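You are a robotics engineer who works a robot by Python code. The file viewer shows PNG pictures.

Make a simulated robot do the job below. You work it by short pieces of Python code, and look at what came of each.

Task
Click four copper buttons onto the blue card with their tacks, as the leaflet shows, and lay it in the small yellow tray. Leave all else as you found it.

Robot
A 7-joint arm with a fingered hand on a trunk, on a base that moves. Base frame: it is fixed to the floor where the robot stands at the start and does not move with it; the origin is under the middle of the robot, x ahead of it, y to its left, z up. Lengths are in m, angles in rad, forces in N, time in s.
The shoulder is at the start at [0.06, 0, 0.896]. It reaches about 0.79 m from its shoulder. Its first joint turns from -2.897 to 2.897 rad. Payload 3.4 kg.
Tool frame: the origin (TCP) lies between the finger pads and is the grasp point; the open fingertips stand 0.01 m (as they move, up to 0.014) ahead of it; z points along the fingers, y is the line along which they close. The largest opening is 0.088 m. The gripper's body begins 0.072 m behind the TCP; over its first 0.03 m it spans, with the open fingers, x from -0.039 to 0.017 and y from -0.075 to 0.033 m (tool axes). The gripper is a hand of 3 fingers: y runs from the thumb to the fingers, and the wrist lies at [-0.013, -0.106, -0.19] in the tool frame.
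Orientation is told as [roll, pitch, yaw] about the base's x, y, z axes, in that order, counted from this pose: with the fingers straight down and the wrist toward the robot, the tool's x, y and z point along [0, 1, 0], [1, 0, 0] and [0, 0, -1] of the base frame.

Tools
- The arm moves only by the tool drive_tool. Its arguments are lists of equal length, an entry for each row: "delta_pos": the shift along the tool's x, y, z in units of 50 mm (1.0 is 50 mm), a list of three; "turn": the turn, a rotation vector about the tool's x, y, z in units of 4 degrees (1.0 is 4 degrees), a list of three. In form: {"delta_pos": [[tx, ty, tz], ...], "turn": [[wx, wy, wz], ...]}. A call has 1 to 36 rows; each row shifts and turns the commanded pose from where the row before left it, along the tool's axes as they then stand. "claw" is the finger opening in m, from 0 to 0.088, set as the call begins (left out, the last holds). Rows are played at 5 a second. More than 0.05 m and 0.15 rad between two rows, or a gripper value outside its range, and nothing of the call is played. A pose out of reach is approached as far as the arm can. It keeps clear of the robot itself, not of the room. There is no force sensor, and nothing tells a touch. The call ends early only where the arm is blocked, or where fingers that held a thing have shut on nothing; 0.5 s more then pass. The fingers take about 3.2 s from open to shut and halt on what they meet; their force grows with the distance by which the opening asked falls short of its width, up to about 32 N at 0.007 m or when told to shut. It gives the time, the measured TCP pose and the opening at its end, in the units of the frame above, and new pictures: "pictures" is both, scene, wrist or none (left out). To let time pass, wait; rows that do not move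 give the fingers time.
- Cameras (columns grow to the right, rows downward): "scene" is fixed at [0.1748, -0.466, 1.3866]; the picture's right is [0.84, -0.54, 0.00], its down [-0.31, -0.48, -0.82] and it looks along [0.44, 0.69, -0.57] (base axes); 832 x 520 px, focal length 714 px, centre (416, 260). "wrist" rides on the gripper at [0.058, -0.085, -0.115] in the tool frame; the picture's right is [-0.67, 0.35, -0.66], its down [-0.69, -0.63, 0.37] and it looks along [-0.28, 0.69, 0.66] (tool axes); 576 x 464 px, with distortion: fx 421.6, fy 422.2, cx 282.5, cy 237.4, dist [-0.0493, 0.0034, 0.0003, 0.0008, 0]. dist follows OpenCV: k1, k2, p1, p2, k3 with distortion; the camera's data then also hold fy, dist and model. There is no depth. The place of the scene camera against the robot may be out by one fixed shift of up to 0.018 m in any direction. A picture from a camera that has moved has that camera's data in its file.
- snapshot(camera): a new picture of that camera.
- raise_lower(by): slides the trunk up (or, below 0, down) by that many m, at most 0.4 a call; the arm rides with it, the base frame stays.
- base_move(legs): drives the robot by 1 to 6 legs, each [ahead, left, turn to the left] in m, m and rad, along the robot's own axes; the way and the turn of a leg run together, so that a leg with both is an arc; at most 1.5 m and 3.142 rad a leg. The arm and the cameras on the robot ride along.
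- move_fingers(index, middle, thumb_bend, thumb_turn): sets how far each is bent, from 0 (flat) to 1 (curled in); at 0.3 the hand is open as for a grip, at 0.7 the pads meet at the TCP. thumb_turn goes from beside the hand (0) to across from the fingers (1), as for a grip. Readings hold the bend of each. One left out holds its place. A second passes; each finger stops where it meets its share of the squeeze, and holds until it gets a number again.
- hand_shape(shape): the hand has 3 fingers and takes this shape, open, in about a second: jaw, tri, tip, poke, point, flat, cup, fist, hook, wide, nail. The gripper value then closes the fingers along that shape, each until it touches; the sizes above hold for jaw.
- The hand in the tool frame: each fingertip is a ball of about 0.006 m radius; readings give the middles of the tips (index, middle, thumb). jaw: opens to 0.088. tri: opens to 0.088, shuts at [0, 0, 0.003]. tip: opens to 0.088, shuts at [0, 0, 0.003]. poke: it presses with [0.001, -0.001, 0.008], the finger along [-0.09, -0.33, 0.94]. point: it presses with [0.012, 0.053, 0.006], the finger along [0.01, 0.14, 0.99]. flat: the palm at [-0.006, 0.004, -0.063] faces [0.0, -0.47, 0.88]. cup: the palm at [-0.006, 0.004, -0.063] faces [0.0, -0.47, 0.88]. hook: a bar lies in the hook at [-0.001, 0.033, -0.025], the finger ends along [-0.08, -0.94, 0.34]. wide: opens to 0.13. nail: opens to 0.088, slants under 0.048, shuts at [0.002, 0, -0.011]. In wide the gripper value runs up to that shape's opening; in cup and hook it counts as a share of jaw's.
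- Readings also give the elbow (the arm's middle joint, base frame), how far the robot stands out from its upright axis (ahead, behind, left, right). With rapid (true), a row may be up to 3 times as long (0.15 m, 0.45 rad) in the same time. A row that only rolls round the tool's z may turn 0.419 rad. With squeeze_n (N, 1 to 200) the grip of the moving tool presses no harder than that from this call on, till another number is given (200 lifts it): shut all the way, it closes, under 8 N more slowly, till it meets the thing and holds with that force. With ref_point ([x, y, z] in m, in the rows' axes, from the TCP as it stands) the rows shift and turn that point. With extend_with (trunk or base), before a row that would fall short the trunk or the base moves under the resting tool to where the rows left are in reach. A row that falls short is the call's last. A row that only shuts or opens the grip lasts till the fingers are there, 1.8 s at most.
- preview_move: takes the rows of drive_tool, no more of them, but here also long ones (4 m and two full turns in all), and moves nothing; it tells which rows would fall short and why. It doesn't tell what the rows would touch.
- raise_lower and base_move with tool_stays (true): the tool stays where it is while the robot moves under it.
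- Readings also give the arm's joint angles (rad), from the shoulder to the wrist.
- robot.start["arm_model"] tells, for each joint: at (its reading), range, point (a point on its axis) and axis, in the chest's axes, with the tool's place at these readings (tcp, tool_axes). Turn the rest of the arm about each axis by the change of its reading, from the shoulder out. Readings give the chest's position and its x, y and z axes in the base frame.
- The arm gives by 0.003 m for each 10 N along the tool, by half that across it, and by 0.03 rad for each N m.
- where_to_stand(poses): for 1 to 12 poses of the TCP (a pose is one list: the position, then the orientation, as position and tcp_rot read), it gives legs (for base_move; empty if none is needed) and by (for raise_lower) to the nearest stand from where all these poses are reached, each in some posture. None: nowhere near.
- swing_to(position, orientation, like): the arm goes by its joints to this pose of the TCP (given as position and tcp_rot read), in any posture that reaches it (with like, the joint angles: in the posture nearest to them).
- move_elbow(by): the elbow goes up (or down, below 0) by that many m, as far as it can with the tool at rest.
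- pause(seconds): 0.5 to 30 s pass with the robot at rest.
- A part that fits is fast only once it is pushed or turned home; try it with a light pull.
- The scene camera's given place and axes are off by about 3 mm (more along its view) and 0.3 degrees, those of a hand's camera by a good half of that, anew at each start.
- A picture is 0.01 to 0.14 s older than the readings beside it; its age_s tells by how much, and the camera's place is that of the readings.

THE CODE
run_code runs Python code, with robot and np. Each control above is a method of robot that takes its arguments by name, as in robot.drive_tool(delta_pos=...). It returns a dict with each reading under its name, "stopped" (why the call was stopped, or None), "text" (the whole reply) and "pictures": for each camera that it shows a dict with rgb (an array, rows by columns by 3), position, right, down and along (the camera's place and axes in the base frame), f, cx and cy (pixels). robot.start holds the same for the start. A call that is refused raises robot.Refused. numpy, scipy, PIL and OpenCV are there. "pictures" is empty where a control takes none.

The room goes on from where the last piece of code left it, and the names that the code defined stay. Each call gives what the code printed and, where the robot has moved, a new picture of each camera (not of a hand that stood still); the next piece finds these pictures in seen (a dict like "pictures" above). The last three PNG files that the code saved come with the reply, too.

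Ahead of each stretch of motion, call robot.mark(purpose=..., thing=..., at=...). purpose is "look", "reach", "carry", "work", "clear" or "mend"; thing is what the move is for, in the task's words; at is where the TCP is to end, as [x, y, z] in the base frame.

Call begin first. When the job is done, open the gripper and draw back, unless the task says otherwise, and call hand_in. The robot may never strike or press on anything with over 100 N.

Request:
begin()

```text
The code runs in /workdir/runs/start0.
time_s: 0.0
position: [0.4954, 0.2622, 0.9664]
tcp_rot: [-0.003, -0.001, 0.0]
opening: 0.0873
shape: jaw
bend: [0.3, 0.3, 0.3, 0.97]
fingertips: [[0.0047, 0.0494, 0.0025], [-0.0089, 0.0494, 0.0026], [0.0004, -0.0498, 0.0009]]
joint angles: [-0.497, 0.26, 0.183, 1.368, -0.501, 1.035, 0.813]
elbow: [0.1428, 0.0541, 1.1369]
trunk travel left (down, up): [-0.369, 0.221]
robot x, y, heading: [0.0022, -0.0025, 0.001]
stands out: [0.558, 0.245, 0.338, 0.236]
chest position: [0.0004, 0.0009, 0.895]
chest axes: [[1.0, 0.0, 0.0003], [0.0, 1.0, -0.0009], [-0.0003, 0.0009, 1.0]]
at 0 s; pictures: scene, wrist
```

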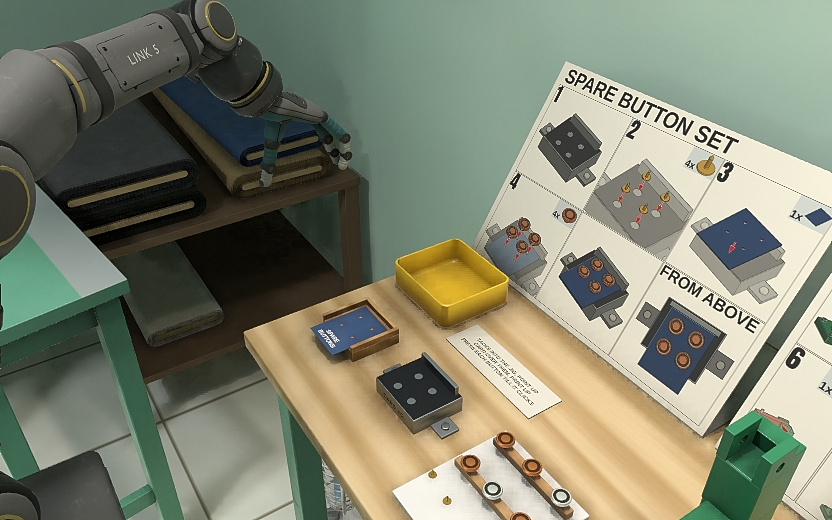

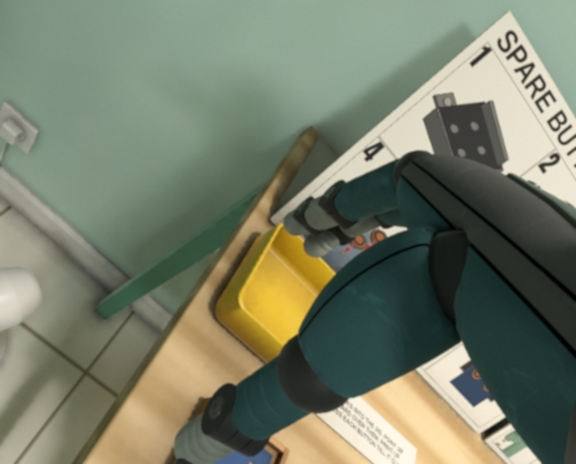

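```python
from PIL import Image
import cv2, json
print(robot.start.keys())
for k,v in robot.start.items():
    if k not in('pictures',): print(k, v)
for k,v in robot.start['pictures'].items():
    print(k,{a:b for a,b in v.items() if a!='rgb'})
S0=robot.start['pictures']['scene']
def crop(p,box,s,name):
    im=Image.fromarray(p['rgb'] if isinstance(p,dict) else p).crop(box)
    im=im.resize((int(im.width*s),int(im.height*s)),Image.LANCZOS); im.save(name)
crop(S0,(470,50,832,440),3.5,'a.png')
crop(S0,(280,220,620,520),4,'b.png')
```

```text
dict_keys(['stopped', 'text', 'time_s', 'position', 'tcp_rot', 'opening', 'shape', 'bend', 'fingertips', 'joint angles', 'elbow', 'trunk travel left (down, up)', 'robot x, y, heading', 'stands out', 'chest position', 'chest axes', 'pictures', 'arm_model'])
stopped None
text time_s: 0.0
position: [0.4954, 0.2622, 0.9664]
tcp_rot: [-0.003, -0.001, 0.0]
opening: 0.0873
shape: jaw
bend: [0.3, 0.3, 0.3, 0.97]
fingertips: [[0.0047, 0.0494, 0.0025], [-0.0089, 0.0494, 0.0026], [0.0004, -0.0498, 0.0009]]
joint angles: [-0.497, 0.26, 0.183, 1.368, -0.501, 1.035, 0.813]
elbow: [0.1428, 0.0541, 1.1369]
trunk travel left (down, up): [-0.369, 0.221]
robot x, y, heading: [0.0022, -0.0025, 0.001]
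stands out: [0.558, 0.245, 0.338, 0.236]
chest position: [0.0004, 0.0009, 0.895]
chest axes: [[1.0, 0.0, 0.0003], [0.0, 1.0, -0.0009], [-0.0003, 0.0009, 1.0]]
time_s 0.0
position [0.4954, 0.2622, 0.9664]
tcp_rot [-0.003, -0.001, 0.0]
opening 0.0873
shape jaw
bend [0.3, 0.3, 0.3, 0.97]
fingertips [[0.0047, 0.0494, 0.0025], [-0.0089, 0.0494, 0.0026], [0.0004, -0.0498, 0.0009]]
joint angles [-0.497, 0.26, 0.183, 1.368, -0.501, 1.035, 0.813]
elbow [0.1428, 0.0541, 1.1369]
trunk travel left (down, up) [-0.369, 0.221]
robot x, y, heading [0.0022, -0.0025, 0.001]
stands out [0.558, 0.245, 0.338, 0.236]
chest position [0.0004, 0.0009, 0.895]
chest axes [[1.0, 0.0, 0.0003], [0.0, 1.0, -0.0009], [-0.0003, 0.0009, 1.0]]
arm_model {'at': [-0.49672, 0.25988, 0.18274, 1.36764, -0.50004, 1.03463, 0.81332], 'range': [[-2.86234, 2.86234], [-1.46608, 2.05949], [-2.56563, 2.56563], [0.03491, 2.56563], [-2.86234, 2.86234], [-2.00713, 2.00713], [-3.00197, 3.00197]], 'point': [[0.0602, -0.0007, -0.1532], [0.0603, -0.0008, 0.0003], [0.078, 0.0087, 0.0758], [0.1449, 0.0518, 0.2433], [0.2247, 0.1138, 0.2723], [0.3893, 0.2457, 0.2613], [0.4314, 0.2458, 0.2054]], 'axis': [[-0.0003, 0.0009, -1.0], [-0.4765, 0.8792, 0.001], [0.2263, 0.1216, 0.9664], [-0.6229, 0.7809, 0.0476], [0.7791, 0.6247, -0.0522], [-0.5804, 0.6874, -0.4365], [0.6016, 0.0008, -0.7988]], 'slides': [False, False, False, False, False, False, False], 'tcp': [0.4951, 0.2586, 0.0714], 'tool_axes': [[-0.0001, 1.0, 0.0009], [1.0, 0.0001, -0.0003], [-0.0003, 0.0009, -1.0]]}
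scene {'position': array([ 0.1748, -0.466 ,  1.3866]), 'right': array([ 0.8406, -0.5417,  0.    ]), 'down': array([-0.311 , -0.4825, -0.8188]), 'along': array([ 0.4436,  0.6883, -0.5741]), 'f': 714.3, 'cx': 416.0, 'cy': 260.0, 'age_s': 0.026}
wrist {'position': array([0.41  , 0.3192, 1.082 ]), 'right': array([ 0.3481, -0.6684,  0.6573]), 'down': array([-0.6283, -0.6867, -0.3656]), 'along': array([ 0.6957, -0.2858, -0.659 ]), 'f': 421.6, 'cx': 282.5, 'cy': 237.4, 'fy': 422.2, 'dist': array([-0.0493,  0.0034,  0.0003,  0.0008,  0.    ]), 'model': 'radial', 'age_s': 0.041}
at 0 s; pictures: a.png, b.png
```

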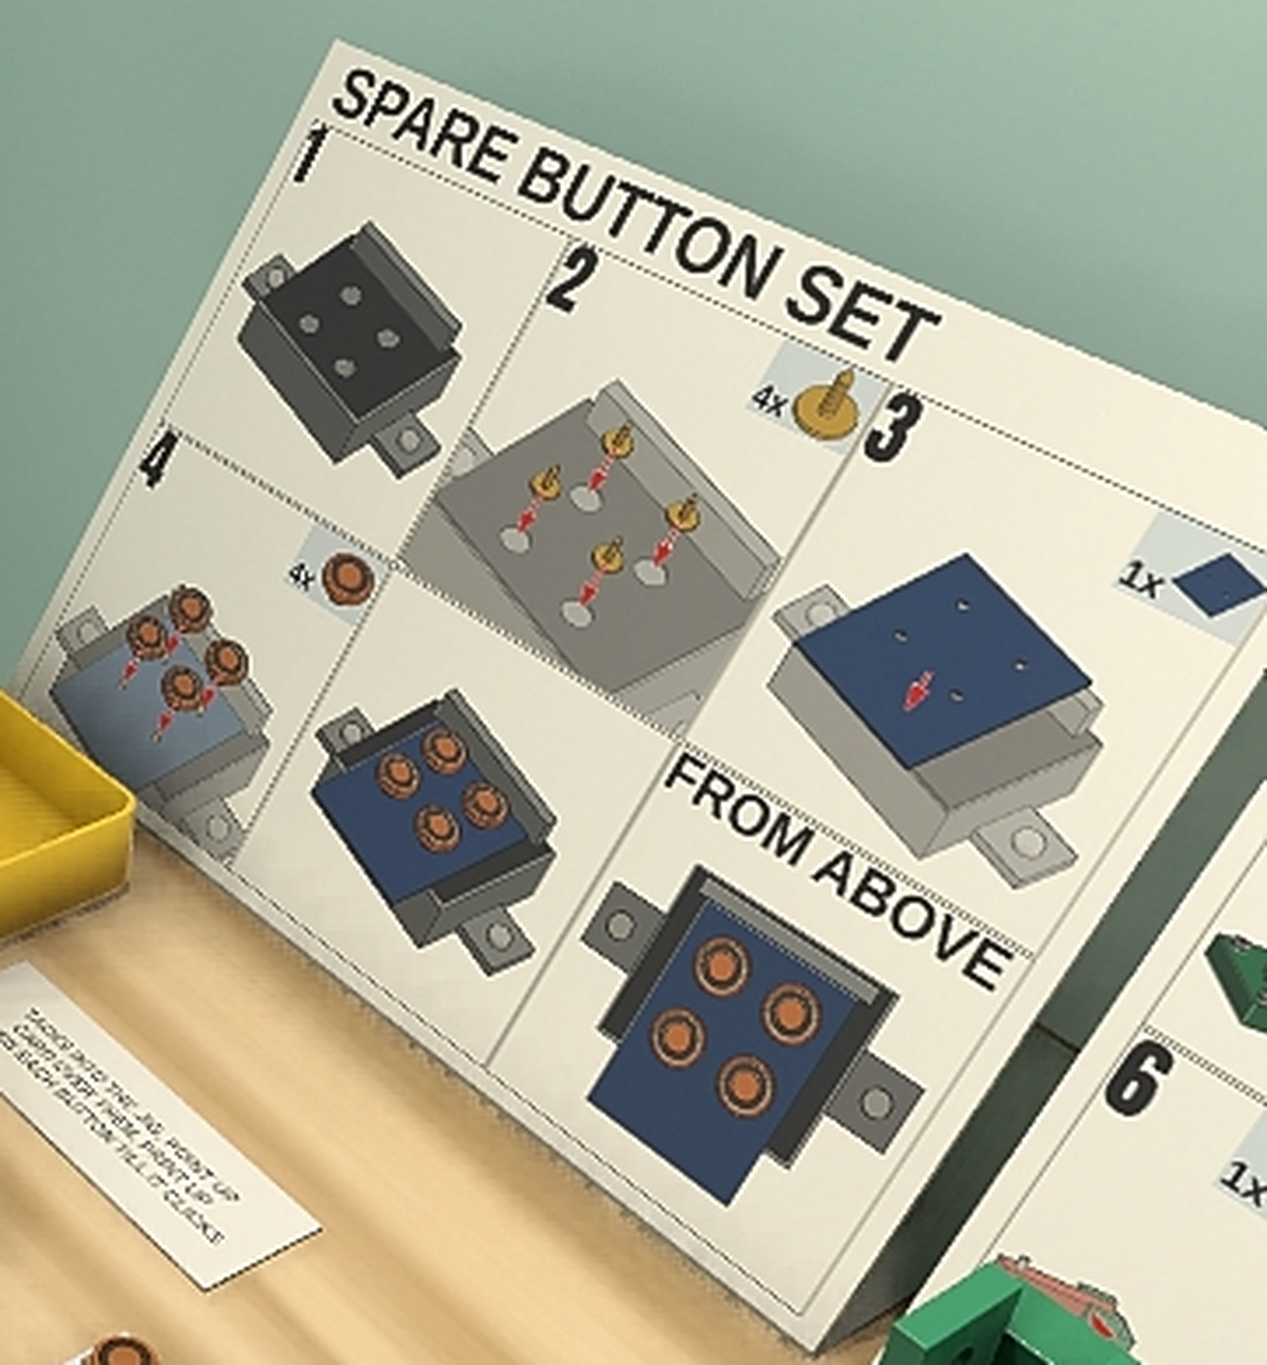

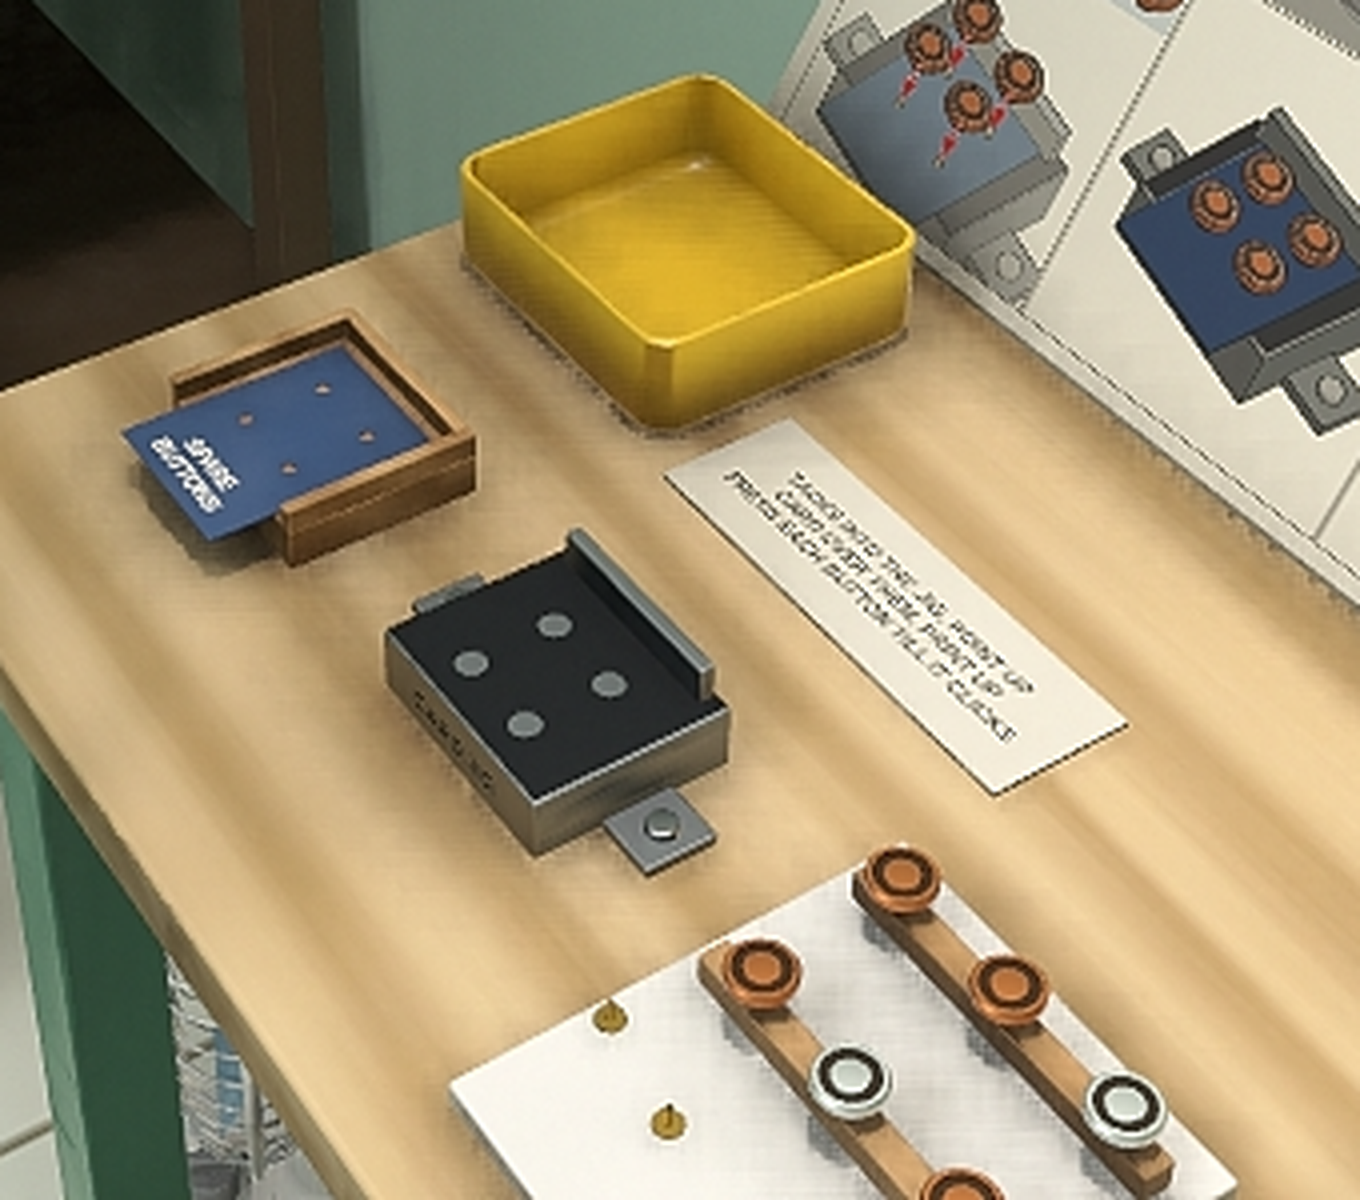

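```python
from scipy.spatial.transform import Rotation as Rot
from scipy.optimize import least_squares
def snap(cam,n=1):
    ps=[robot.snapshot(camera=cam)['pictures'][cam] for i in range(n)]
    p=dict(ps[-1]); p['rgb']=np.clip(np.mean([q['rgb'].astype(float) for q in ps],0)+.5,0,255).astype(np.uint8)
    return p
def ray(p,u,v):
    if 'dist' in p:
        K=np.array([[p['f'],0,p['cx']],[0,p['fy'],p['cy']],[0,0,1]])
        x,y=cv2.undistortPoints(np.array([[[u,v]]],float),K,np.array(p['dist']))[0,0]
    else: x,y=(u-p['cx'])/p['f'],(v-p['cy'])/p['f']
    d=x*p['right']+y*p['down']+p['along']; return np.array(p['position']),d/np.linalg.norm(d)
def onz(p,u,v,z):
    o,d=ray(p,u,v); return o+d*(z-o[2])/d[2]
def proj(p,X):
    X=np.atleast_2d(X)-p['position']; z=X@p['along']; x=X@p['right']/z; y=X@p['down']/z
    if 'dist' in p:
        k1,k2,p1,p2,k3=p['dist']; r2=x*x+y*y; g=1+k1*r2+k2*r2**2+k3*r2**3
        x,y=x*g+2*p1*x*y+p2*(r2+2*x*x),y*g+p1*(r2+2*y*y)+2*p2*x*y
    return np.squeeze(np.c_[x*p['f']+p['cx'],y*p.get('fy',p['f'])+p['cy']])
def tri(obs):
    A=np.zeros((3,3));b=np.zeros(3);rs=[ray(*o) for o in obs]
    for o,d in rs:
        M=np.eye(3)-np.outer(d,d);A+=M;b+=M@o
    X=np.linalg.solve(A,b)
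    return X,[float(np.linalg.norm(np.cross(X-o,d))) for o,d in rs]
from PIL import ImageDraw
def crop(p,box,s,name,grid=None,pts=None):
    im=Image.fromarray(p['rgb'] if isinstance(p,dict) else p).crop(box)
    im=im.resize((int(im.width*s),int(im.height*s)),Image.BICUBIC)
    d=ImageDraw.Draw(im)
    if grid:
        for u in range(-(-box[0]//grid)*grid,box[2],grid):
            x=(u+.5-box[0])*s; d.line([x,0,x,8],fill=(255,0,0)); d.text((x+2,8),str(u),fill=(255,0,0))
            for v in range(-(-box[1]//grid)*grid,box[3],grid):
                y=(v+.5-box[1])*s; d.point([x,y],fill=(255,0,0))
        for v in range(-(-box[1]//grid)*grid,box[3],grid):
            y=(v+.5-box[1])*s; d.line([0,y,8,y],fill=(255,0,0)); d.text((10,y-4),str(v),fill=(255,0,0))
    if pts is not None:
        for u,v in np.atleast_2d(pts):
            x=(u+.5-box[0])*s;y=(v+.5-box[1])*s; d.ellipse([x-1.5,y-1.5,x+1.5,y+1.5],fill=(255,0,255))
    im.save(name); return im
np.set_printoptions(precision=4,suppress=True,linewidth=150)
r=robot.snapshot(camera='scene'); print(r['text'])
S0=snap('scene',8); W0=snap('wrist',8)
crop(W0,(0,0,576,464),2.4,'a.png',grid=20)
crop(S0,(230,40,630,400),3.4,'b.png',grid=20)
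crop(S0,(360,330,600,520),6,'c.png',grid=10)
print(robot.snapshot(camera='scene')['text'])
```

```text
taken
taken
at 0 s; pictures: a.png, b.png, c.png
```

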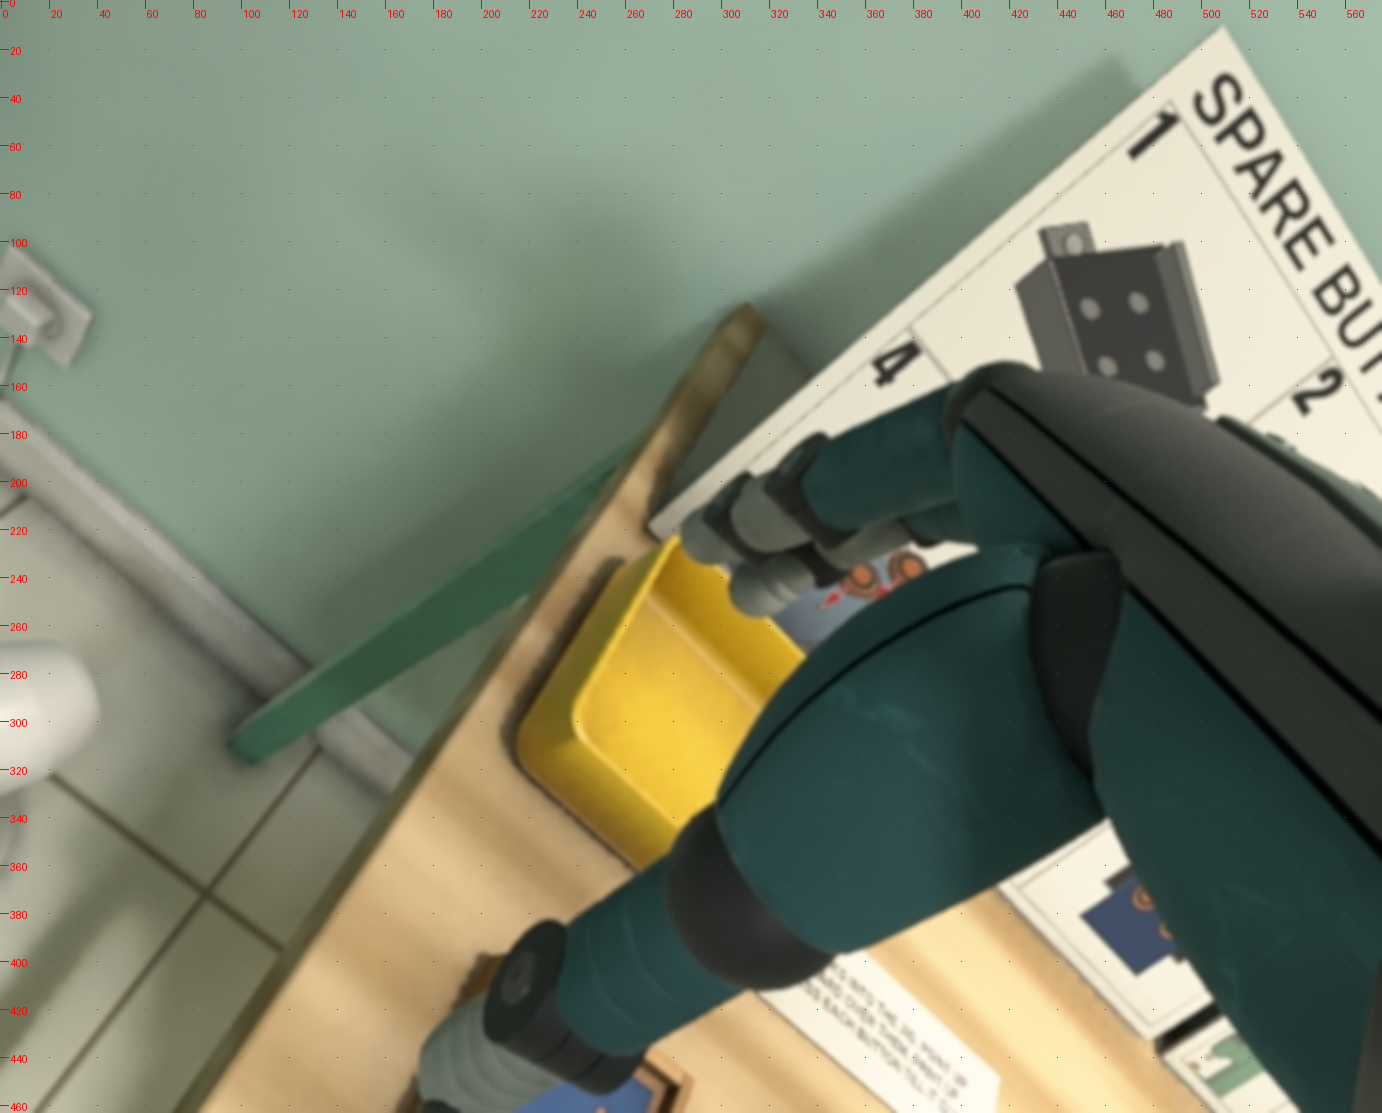

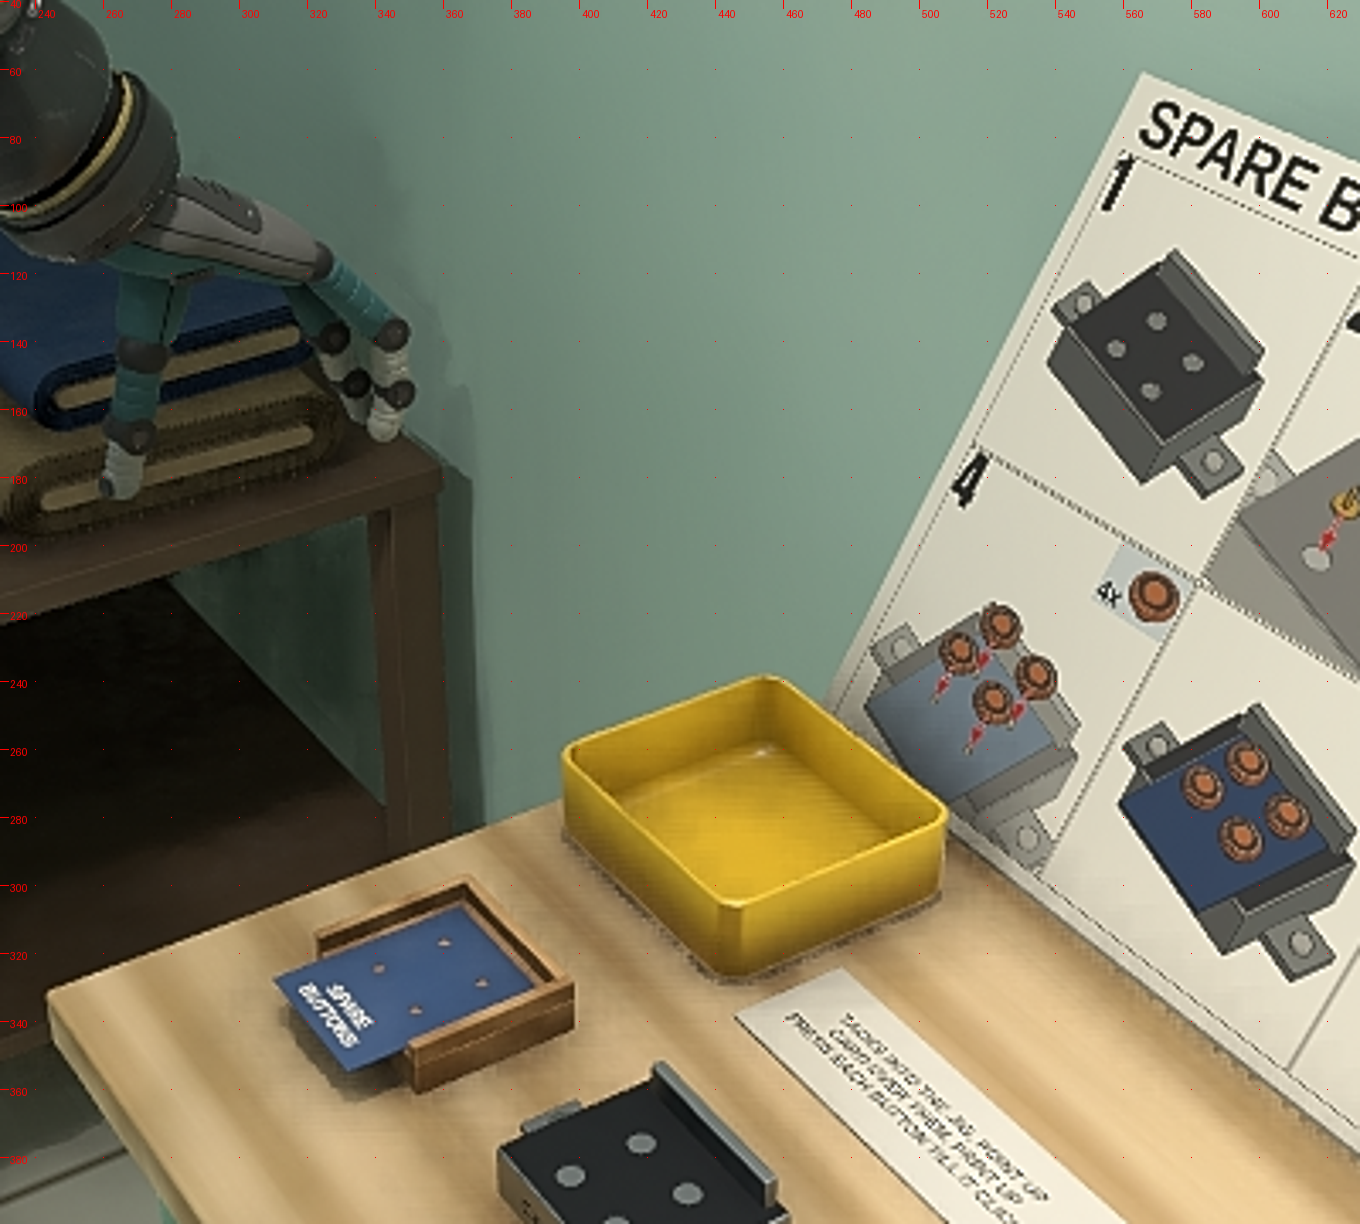

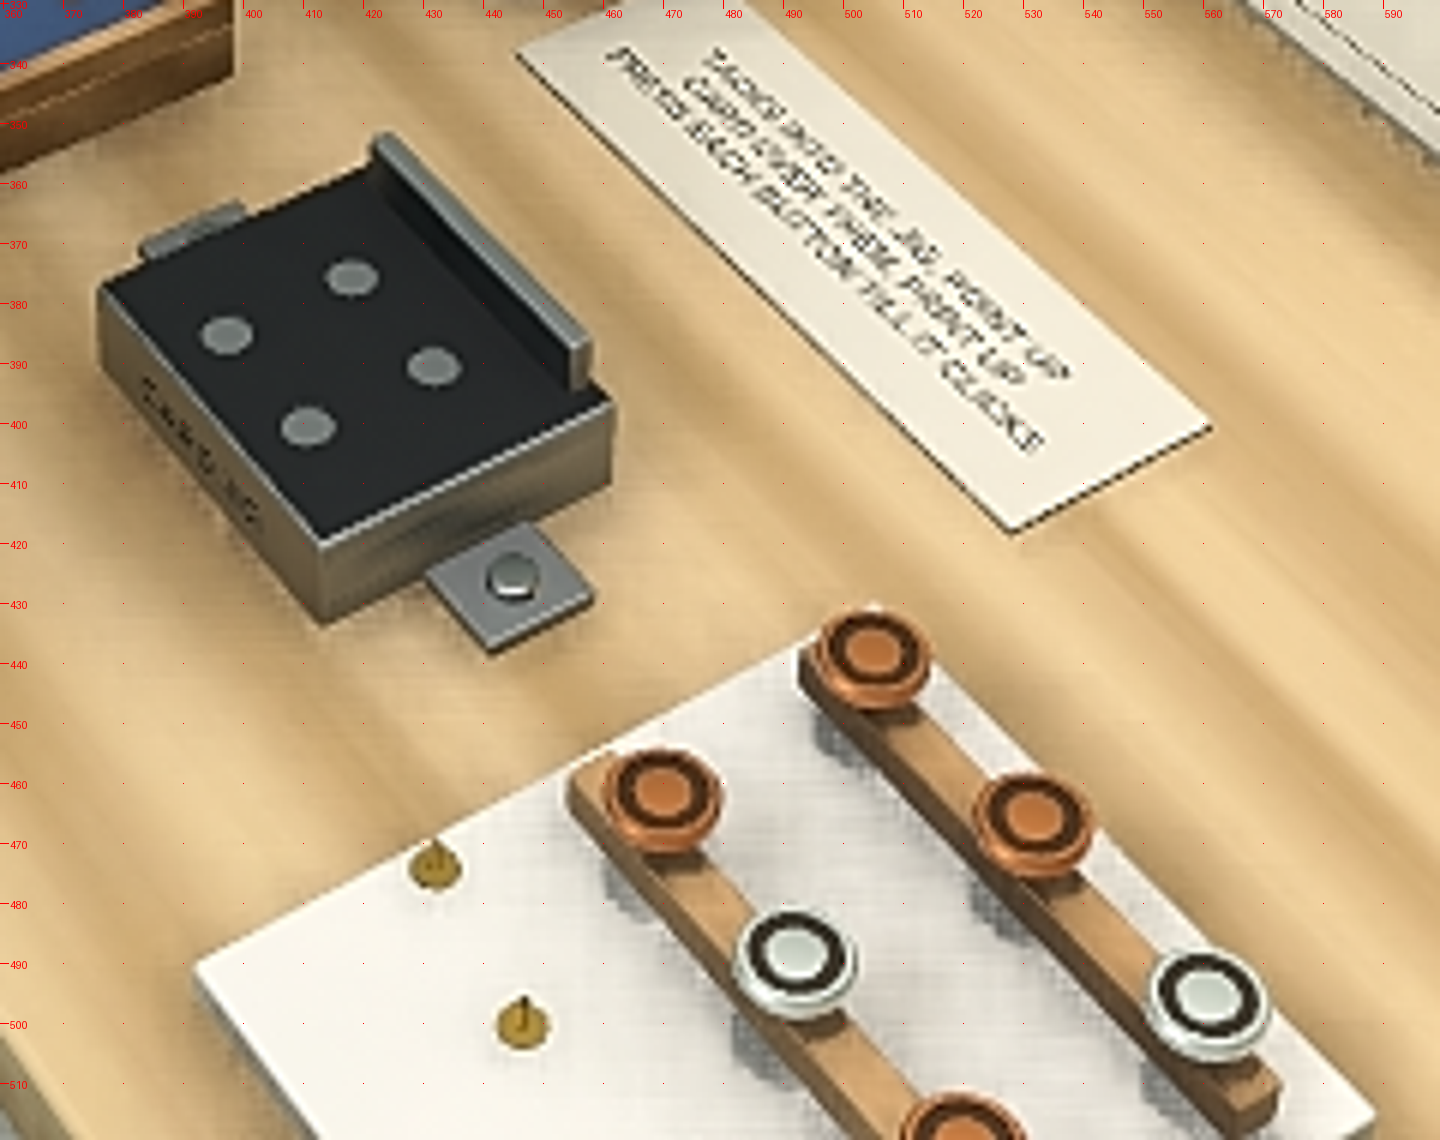

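```python
for n,a,b in [('top',(565.5,60.5),(509,10)),('d1',(557.5,142),(453.5,127.5)),('d2',(569.7,134),(474,125)),('d3',(580,146),(480.7,149.5)),('label',(561.3,400.7),(416,448)),('lb',(703,437),(478,433)),('holder',(398,328),(287,450))]:
    print(n,tri([(S0,*a),(W0,*b)]))
R0=np.array([[0,1,0],[1,0,0],[0,0,-1.]]).T
def RM(rpy): return Rot.from_euler('xyz',rpy).as_matrix()@R0
def RPY(R): return Rot.from_matrix(R@R0.T).as_euler('xyz')
st=robot.start
P=np.array(st['position']);R=RM(st['tcp_rot'])
tips=P+np.array(st['fingertips'])@R.T
print(proj(S0,tips),proj(W0,tips))
crop(S0,(230,80,370,200),8,'a.png',grid=10,pts=proj(S0,tips))
crop(W0,(140,140,440,464),4,'b.png',grid=10,pts=proj(W0,tips))
print(R.T@(W0['position']-P),[R.T@W0[k] for k in('right','down','along')])
```

```text
top (array([0.8584, 0.2205, 1.0502]), [0.0020958451621979355, 0.0020958451621980656])
d1 (array([0.8098, 0.1683, 0.9652]), [6.991760833873387e-05, 6.991760833912978e-05])
d2 (array([0.8187, 0.1566, 0.9793]), [7.073101753001299e-05, 7.073101752979044e-05])
d3 (array([0.8152, 0.1322, 0.9725]), [0.00024284243490106387, 0.00024284243490130952])
label (array([ 0.631 , -0.071 ,  0.7882]), [0.004753461458920079, 0.00475346145892019])
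lb (array([ 0.72  , -0.1953,  0.7904]), [0.0035869544855926354, 0.003586954485592619])
holder (array([0.5268, 0.1141, 0.8119]), [0.004932573637215302, 0.0049325736372150585])
[[348.5989 163.8855]
 [353.7367 168.127 ]
 [277.8017 184.7739]] [[292.1806 224.698 ]
 [312.0149 245.7089]
 [189.5232 446.281 ]]
[ 0.0567 -0.0853 -0.1159] [array([-0.6704,  0.3488, -0.6549]), array([-0.6856, -0.6287,  0.367 ]), array([-0.2838,  0.695 ,  0.6605])]
at 0 s; pictures: a.png, b.png
```

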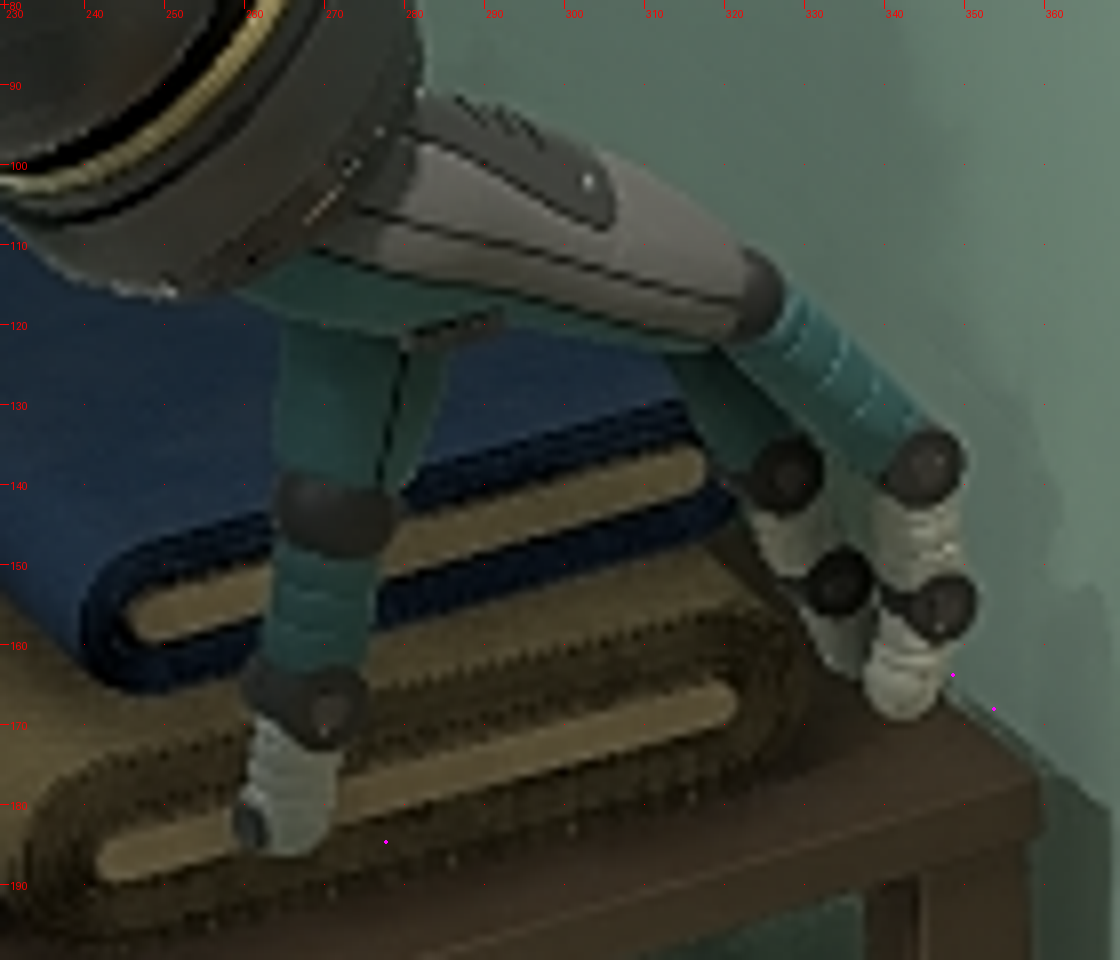

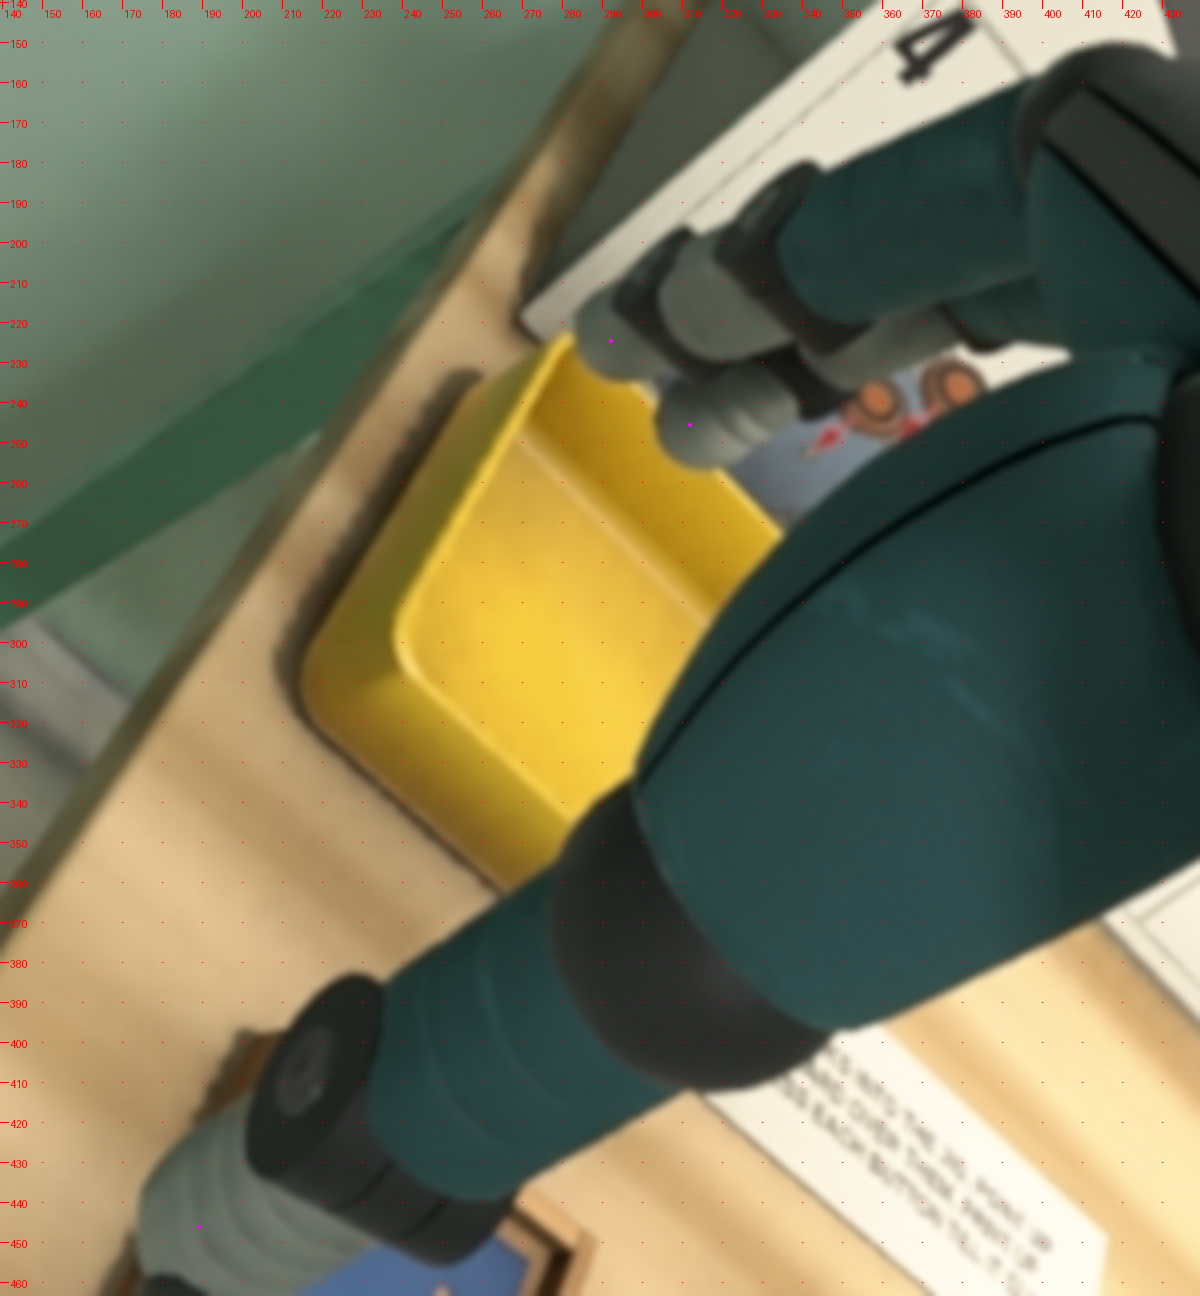

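```python
def adj(p,x):
    q=dict(p); Rr=Rot.from_rotvec(x[3:6]).as_matrix()
    q['position']=np.array(p['position'])+x[:3]
    for k in('right','down','along'): q[k]=Rr@p[k]
    return q
pairs=[((565.5,60.5),(509,10)),((557.5,142),(453.5,127.5)),((569.7,134),(474,125)),((580,146),(480.7,149.5)),((561.3,400.7),(416,448)),((703,437),(478,433)),((398,328),(287,450))]
tp=np.array([(336.5,160.3),(342.2,164.7),(265.3,181.3)])
def res(x):
    q=adj(S0,x); r=list((proj(q,tips)-tp).ravel()/.7)
    for a,b in pairs:
        o1,d1=ray(q,*a);o2,d2=ray(W0,*b);n=np.cross(d1,d2);n/=np.linalg.norm(n); r.append((o1-o2)@n/.002)
    return np.r_[r,x[:3]/.01,x[3:]/.005]
s=least_squares(res,np.zeros(6));print(s.x,s.fun)
xs=s.x; Sa=adj(S0,xs)
for a,b in pairs: print(tri([(Sa,*a),(W0,*b)]))
zt=0.79
for n,u,v,h in [('tack1',432,474,.003),('tack2',446.5,500.5,.003),('j1',397.2,385.3,.02),('j2',418,375.6,.02),('j3',431.7,390.6,.02),('j4',410.7,400.6,.02),('jc',412.8,420,.02),('jc0',413.5,434,0),('jc',376,377.5,.02),('jc',462,396.5,.02),('b1',469.7,461.5,.02),('b2',505,437.5,.02),('b3',531.5,465.5,.02),('b4',520,520,.02),('card',310.5,327.5,.015),('card',332,354.5,.015),('tab',244,331,0),('tab',345,490,0),('tray',445,306,.03),('tray',396,262,.03),('tray',455,238,.03),('tray',508,279,.03),('mat',392,490.5,0.002),('mat',589,515,.002),('green',760,420,.15),('green',700,520,.0)]:
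    print(n,onz(Sa,u,v,zt+h))
crop(S0,(560,300,832,520),5,'a.png',grid=20)
```

```text
[ 0.0104 -0.0072 -0.0027 -0.0035 -0.0031 -0.0003] [ 0.4771  0.4315 -0.4794  0.2153 -0.0913 -0.2239 -0.1594  0.2184  0.3988 -0.0254  0.6502  0.0264 -0.0791  1.0408 -0.7201 -0.2685 -0.71   -0.6271
 -0.0648]
(array([0.8742, 0.2163, 1.0472]), [0.00015935600751955183, 0.000159356007519127])
(array([0.8249, 0.1625, 0.9605]), [0.00021841199473518336, 0.00021841199473542056])
(array([0.8335, 0.1505, 0.9751]), [0.00039884673427400283, 0.00039884673427421035])
(array([0.8295, 0.1255, 0.9684]), [2.539358107998407e-05, 2.539358107998531e-05])
(array([ 0.6399, -0.0808,  0.7834]), [0.0006502476027836048, 0.0006502476027834523])
(array([ 0.7289, -0.2054,  0.787 ]), [2.636329525750108e-05, 2.636329525722209e-05])
(array([0.5355, 0.1065, 0.8046]), [7.911009549609964e-05, 7.911009549630598e-05])
tack1 [ 0.4532 -0.0923  0.793 ]
tack2 [ 0.4476 -0.1261  0.793 ]
j1 [0.4801 0.0181 0.81  ]
j2 [0.5081 0.0184 0.81  ]
j3 [ 0.5081 -0.0095  0.81  ]
j4 [ 0.4804 -0.0097  0.81  ]
jc [ 0.4673 -0.0344  0.81  ]
jc0 [ 0.4671 -0.0362  0.79  ]
jc [0.4664 0.0414 0.81  ]
jc [ 0.5312 -0.0348  0.81  ]
b1 [ 0.4857 -0.111   0.81  ]
b2 [ 0.5347 -0.1058  0.81  ]
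b3 [ 0.5344 -0.148   0.81  ]
b4 [ 0.485  -0.1899  0.81  ]
card [0.4443 0.1653 0.805 ]
card [0.4442 0.1072 0.805 ]
tab [0.3772 0.2208 0.79  ]
tab [ 0.3712 -0.06    0.79  ]
tray [0.5984 0.0954 0.82  ]
tray [0.5965 0.2102 0.82  ]
tray [0.6992 0.2156 0.82  ]
tray [0.7012 0.0974 0.82  ]
mat [ 0.4093 -0.0869  0.792 ]
mat [ 0.5536 -0.2124  0.792 ]
green [ 0.6438 -0.2875  0.94  ]
green [ 0.6403 -0.2728  0.79  ]
at 0 s; pictures: a.png
```

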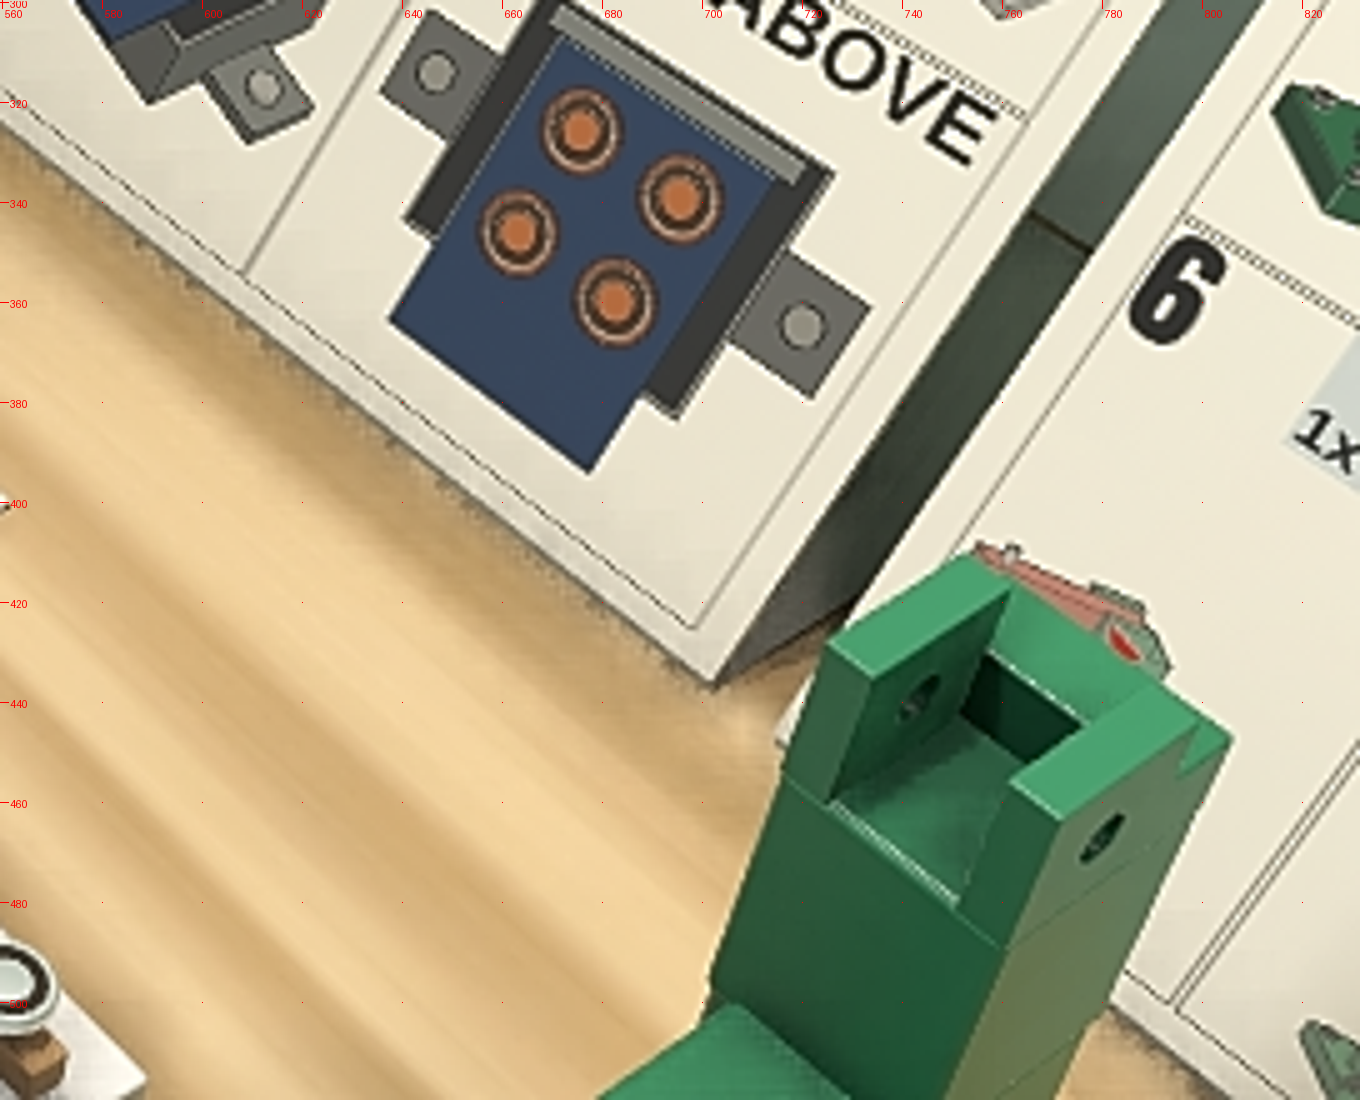

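```python
from scipy.spatial.transform import Slerp
from scipy.interpolate import CubicSpline
CP=np.array(st['position'],float); CR=RM([0,0,0]); LOG=[]; last=st
def rows_from(poses):
    p,R=CP.copy(),CR.copy(); dp=[];tr=[]
    for q,Q in poses:
        dp.append((R.T@(q-p)/.05).tolist()); tr.append((Rot.from_matrix(R.T@Q).as_rotvec()/np.radians(4)).tolist()); p,R=q,Q
    return dp,tr
def line(p0,Ra,p1,Rb,step=.025,ast=.1,n=None,ease=True):
    p0=np.array(p0,float);p1=np.array(p1,float)
    ang=Rot.from_matrix(Ra.T@Rb).magnitude()
    k=1.4 if ease else 1
    if n is None: n=max(1,int(np.ceil(max(np.linalg.norm(p1-p0)/step,ang/ast)*k-1e-6)))
    sl=Slerp([0,1],Rot.from_matrix([Ra,Rb])); out=[]
    for i in range(1,n+1):
        t=i/n
        if ease: t=.3*t+.7*(3*t*t-2*t**3)
        t=min(t,1)
        out.append((p0+(p1-p0)*t,sl(t).as_matrix()))
    return out
def show(r):
    print('t',r['time_s'],'pos',r['position'],'rot',r['tcp_rot'],'open',r['opening'],'stop',r['stopped'],'\n  cmd',CP,RPY(CR),'tips',r['fingertips'],'bend',r['bend'],'\n  q',r['joint angles'])
def play(poses,**kw):
    global CP,CR,last
    dp,tr=rows_from(poses)
    r=robot.drive_tool(delta_pos=dp,turn=tr,**kw)
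    CP,CR=poses[-1][0].copy(),poses[-1][1].copy(); last=r; LOG.append((CP.copy(),CR.copy(),r)); show(r); return r
def go(p,R=None,step=.025,ast=.1,n=None,ease=True,**kw):
    return play(line(CP,CR,p,CR if R is None else R,step,ast,n,ease),**kw)
def prev(poses):
    dp,tr=rows_from(poses); r=robot.preview_move(delta_pos=dp,turn=tr); print(r['text']); return r
V={}
def look(name,n=4):
    V[name]=dict(w=snap('wrist',n),s=snap('scene',n),r=last,CP=CP.copy(),CR=CR.copy()); return V[name]
V['start']=dict(w=W0,s=S0,r=st,CP=CP.copy(),CR=CR.copy())
prev([(np.array(p),RM([0,0,0])) for p in [(0.475,0.13,0.89),(0.463,0.0,0.855),(0.455,-0.088,0.83),(0.455,-0.088,0.79),(0.45,-0.2,0.79)]])
robot.mark(purpose='reach',thing='first tack',at=[0.455,-0.088,0.80])
r=robot.hand_shape(shape='tip'); print(r['text'])
r=go((0.475,0.13,0.89),claw=0.03); print(r['text'])
v=look('card0')
crop(v['w'],(0,0,576,464),2.4,'a.png',grid=20)
```

```text
every row is in reach
fingertips at the last pose, as now bent (base frame): [[0.498, -0.198, 0.788], [0.499, -0.212, 0.787], [0.399, -0.203, 0.789]]
time_s: 0.9
position: [0.4954, 0.2617, 0.9659]
tcp_rot: [-0.003, -0.001, 0.0]
opening: 0.0883
shape: tip
bend: [0.31, 0.9, 0.33, 0.97]
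fingertips: [[0.0, 0.0486, 0.0025], [-0.0075, -0.0025, -0.0354], [0.0004, -0.0498, 0.0009]]
joint angles: [-0.496, 0.258, 0.182, 1.37, -0.501, 1.033, 0.813]
elbow: [0.1428, 0.0541, 1.1369]
trunk travel left (down, up): [-0.369, 0.221]
robot x, y, heading: [0.0022, -0.0025, 0.001]
stands out: [0.551, 0.245, 0.337, 0.236]
chest position: [0.0004, 0.0009, 0.895]
chest axes: [[1.0, 0.0, 0.0003], [0.0, 1.0, -0.0009], [-0.0003, 0.0009, 1.0]]
t 3.4 pos [0.475, 0.1267, 0.8901] rot [-0.003, -0.003, 0.0] open 0.0306 stop None 
  cmd [0.475 0.13  0.89 ] [0. 0. 0.] tips [[-0.0004, 0.0212, 0.0029], [-0.0066, -0.0034, -0.0395], [-0.0009, -0.0204, 0.0024]] bend [0.56, 0.93, 0.57, 1.0] 
  q [-0.297, -0.028, 0.056, 1.953, -0.36, 0.63, 0.581]
time_s: 3.4
position: [0.475, 0.1267, 0.8901]
tcp_rot: [-0.003, -0.003, 0.0]
opening: 0.0306
shape: tip
bend: [0.56, 0.93, 0.57, 1.0]
fingertips: [[-0.0004, 0.0212, 0.0029], [-0.0066, -0.0034, -0.0395], [-0.0009, -0.0204, 0.0024]]
joint angles: [-0.297, -0.028, 0.056, 1.953, -0.36, 0.63, 0.581]
elbow: [0.0866, 0.0113, 1.1566]
joints allow a turn about the tool's z of: [2.094, -2.618]
trunk travel left (down, up): [-0.369, 0.221]
robot x, y, heading: [0.0022, -0.0025, 0.001]
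stands out: [0.518, 0.245, 0.24, 0.236]
chest position: [0.0003, 0.0007, 0.895]
chest axes: [[1.0, 0.0, 0.0004], [0.0, 1.0, -0.0007], [-0.0004, 0.0007, 1.0]]
at 3 s; pictures: scene, wrist, a.png
```

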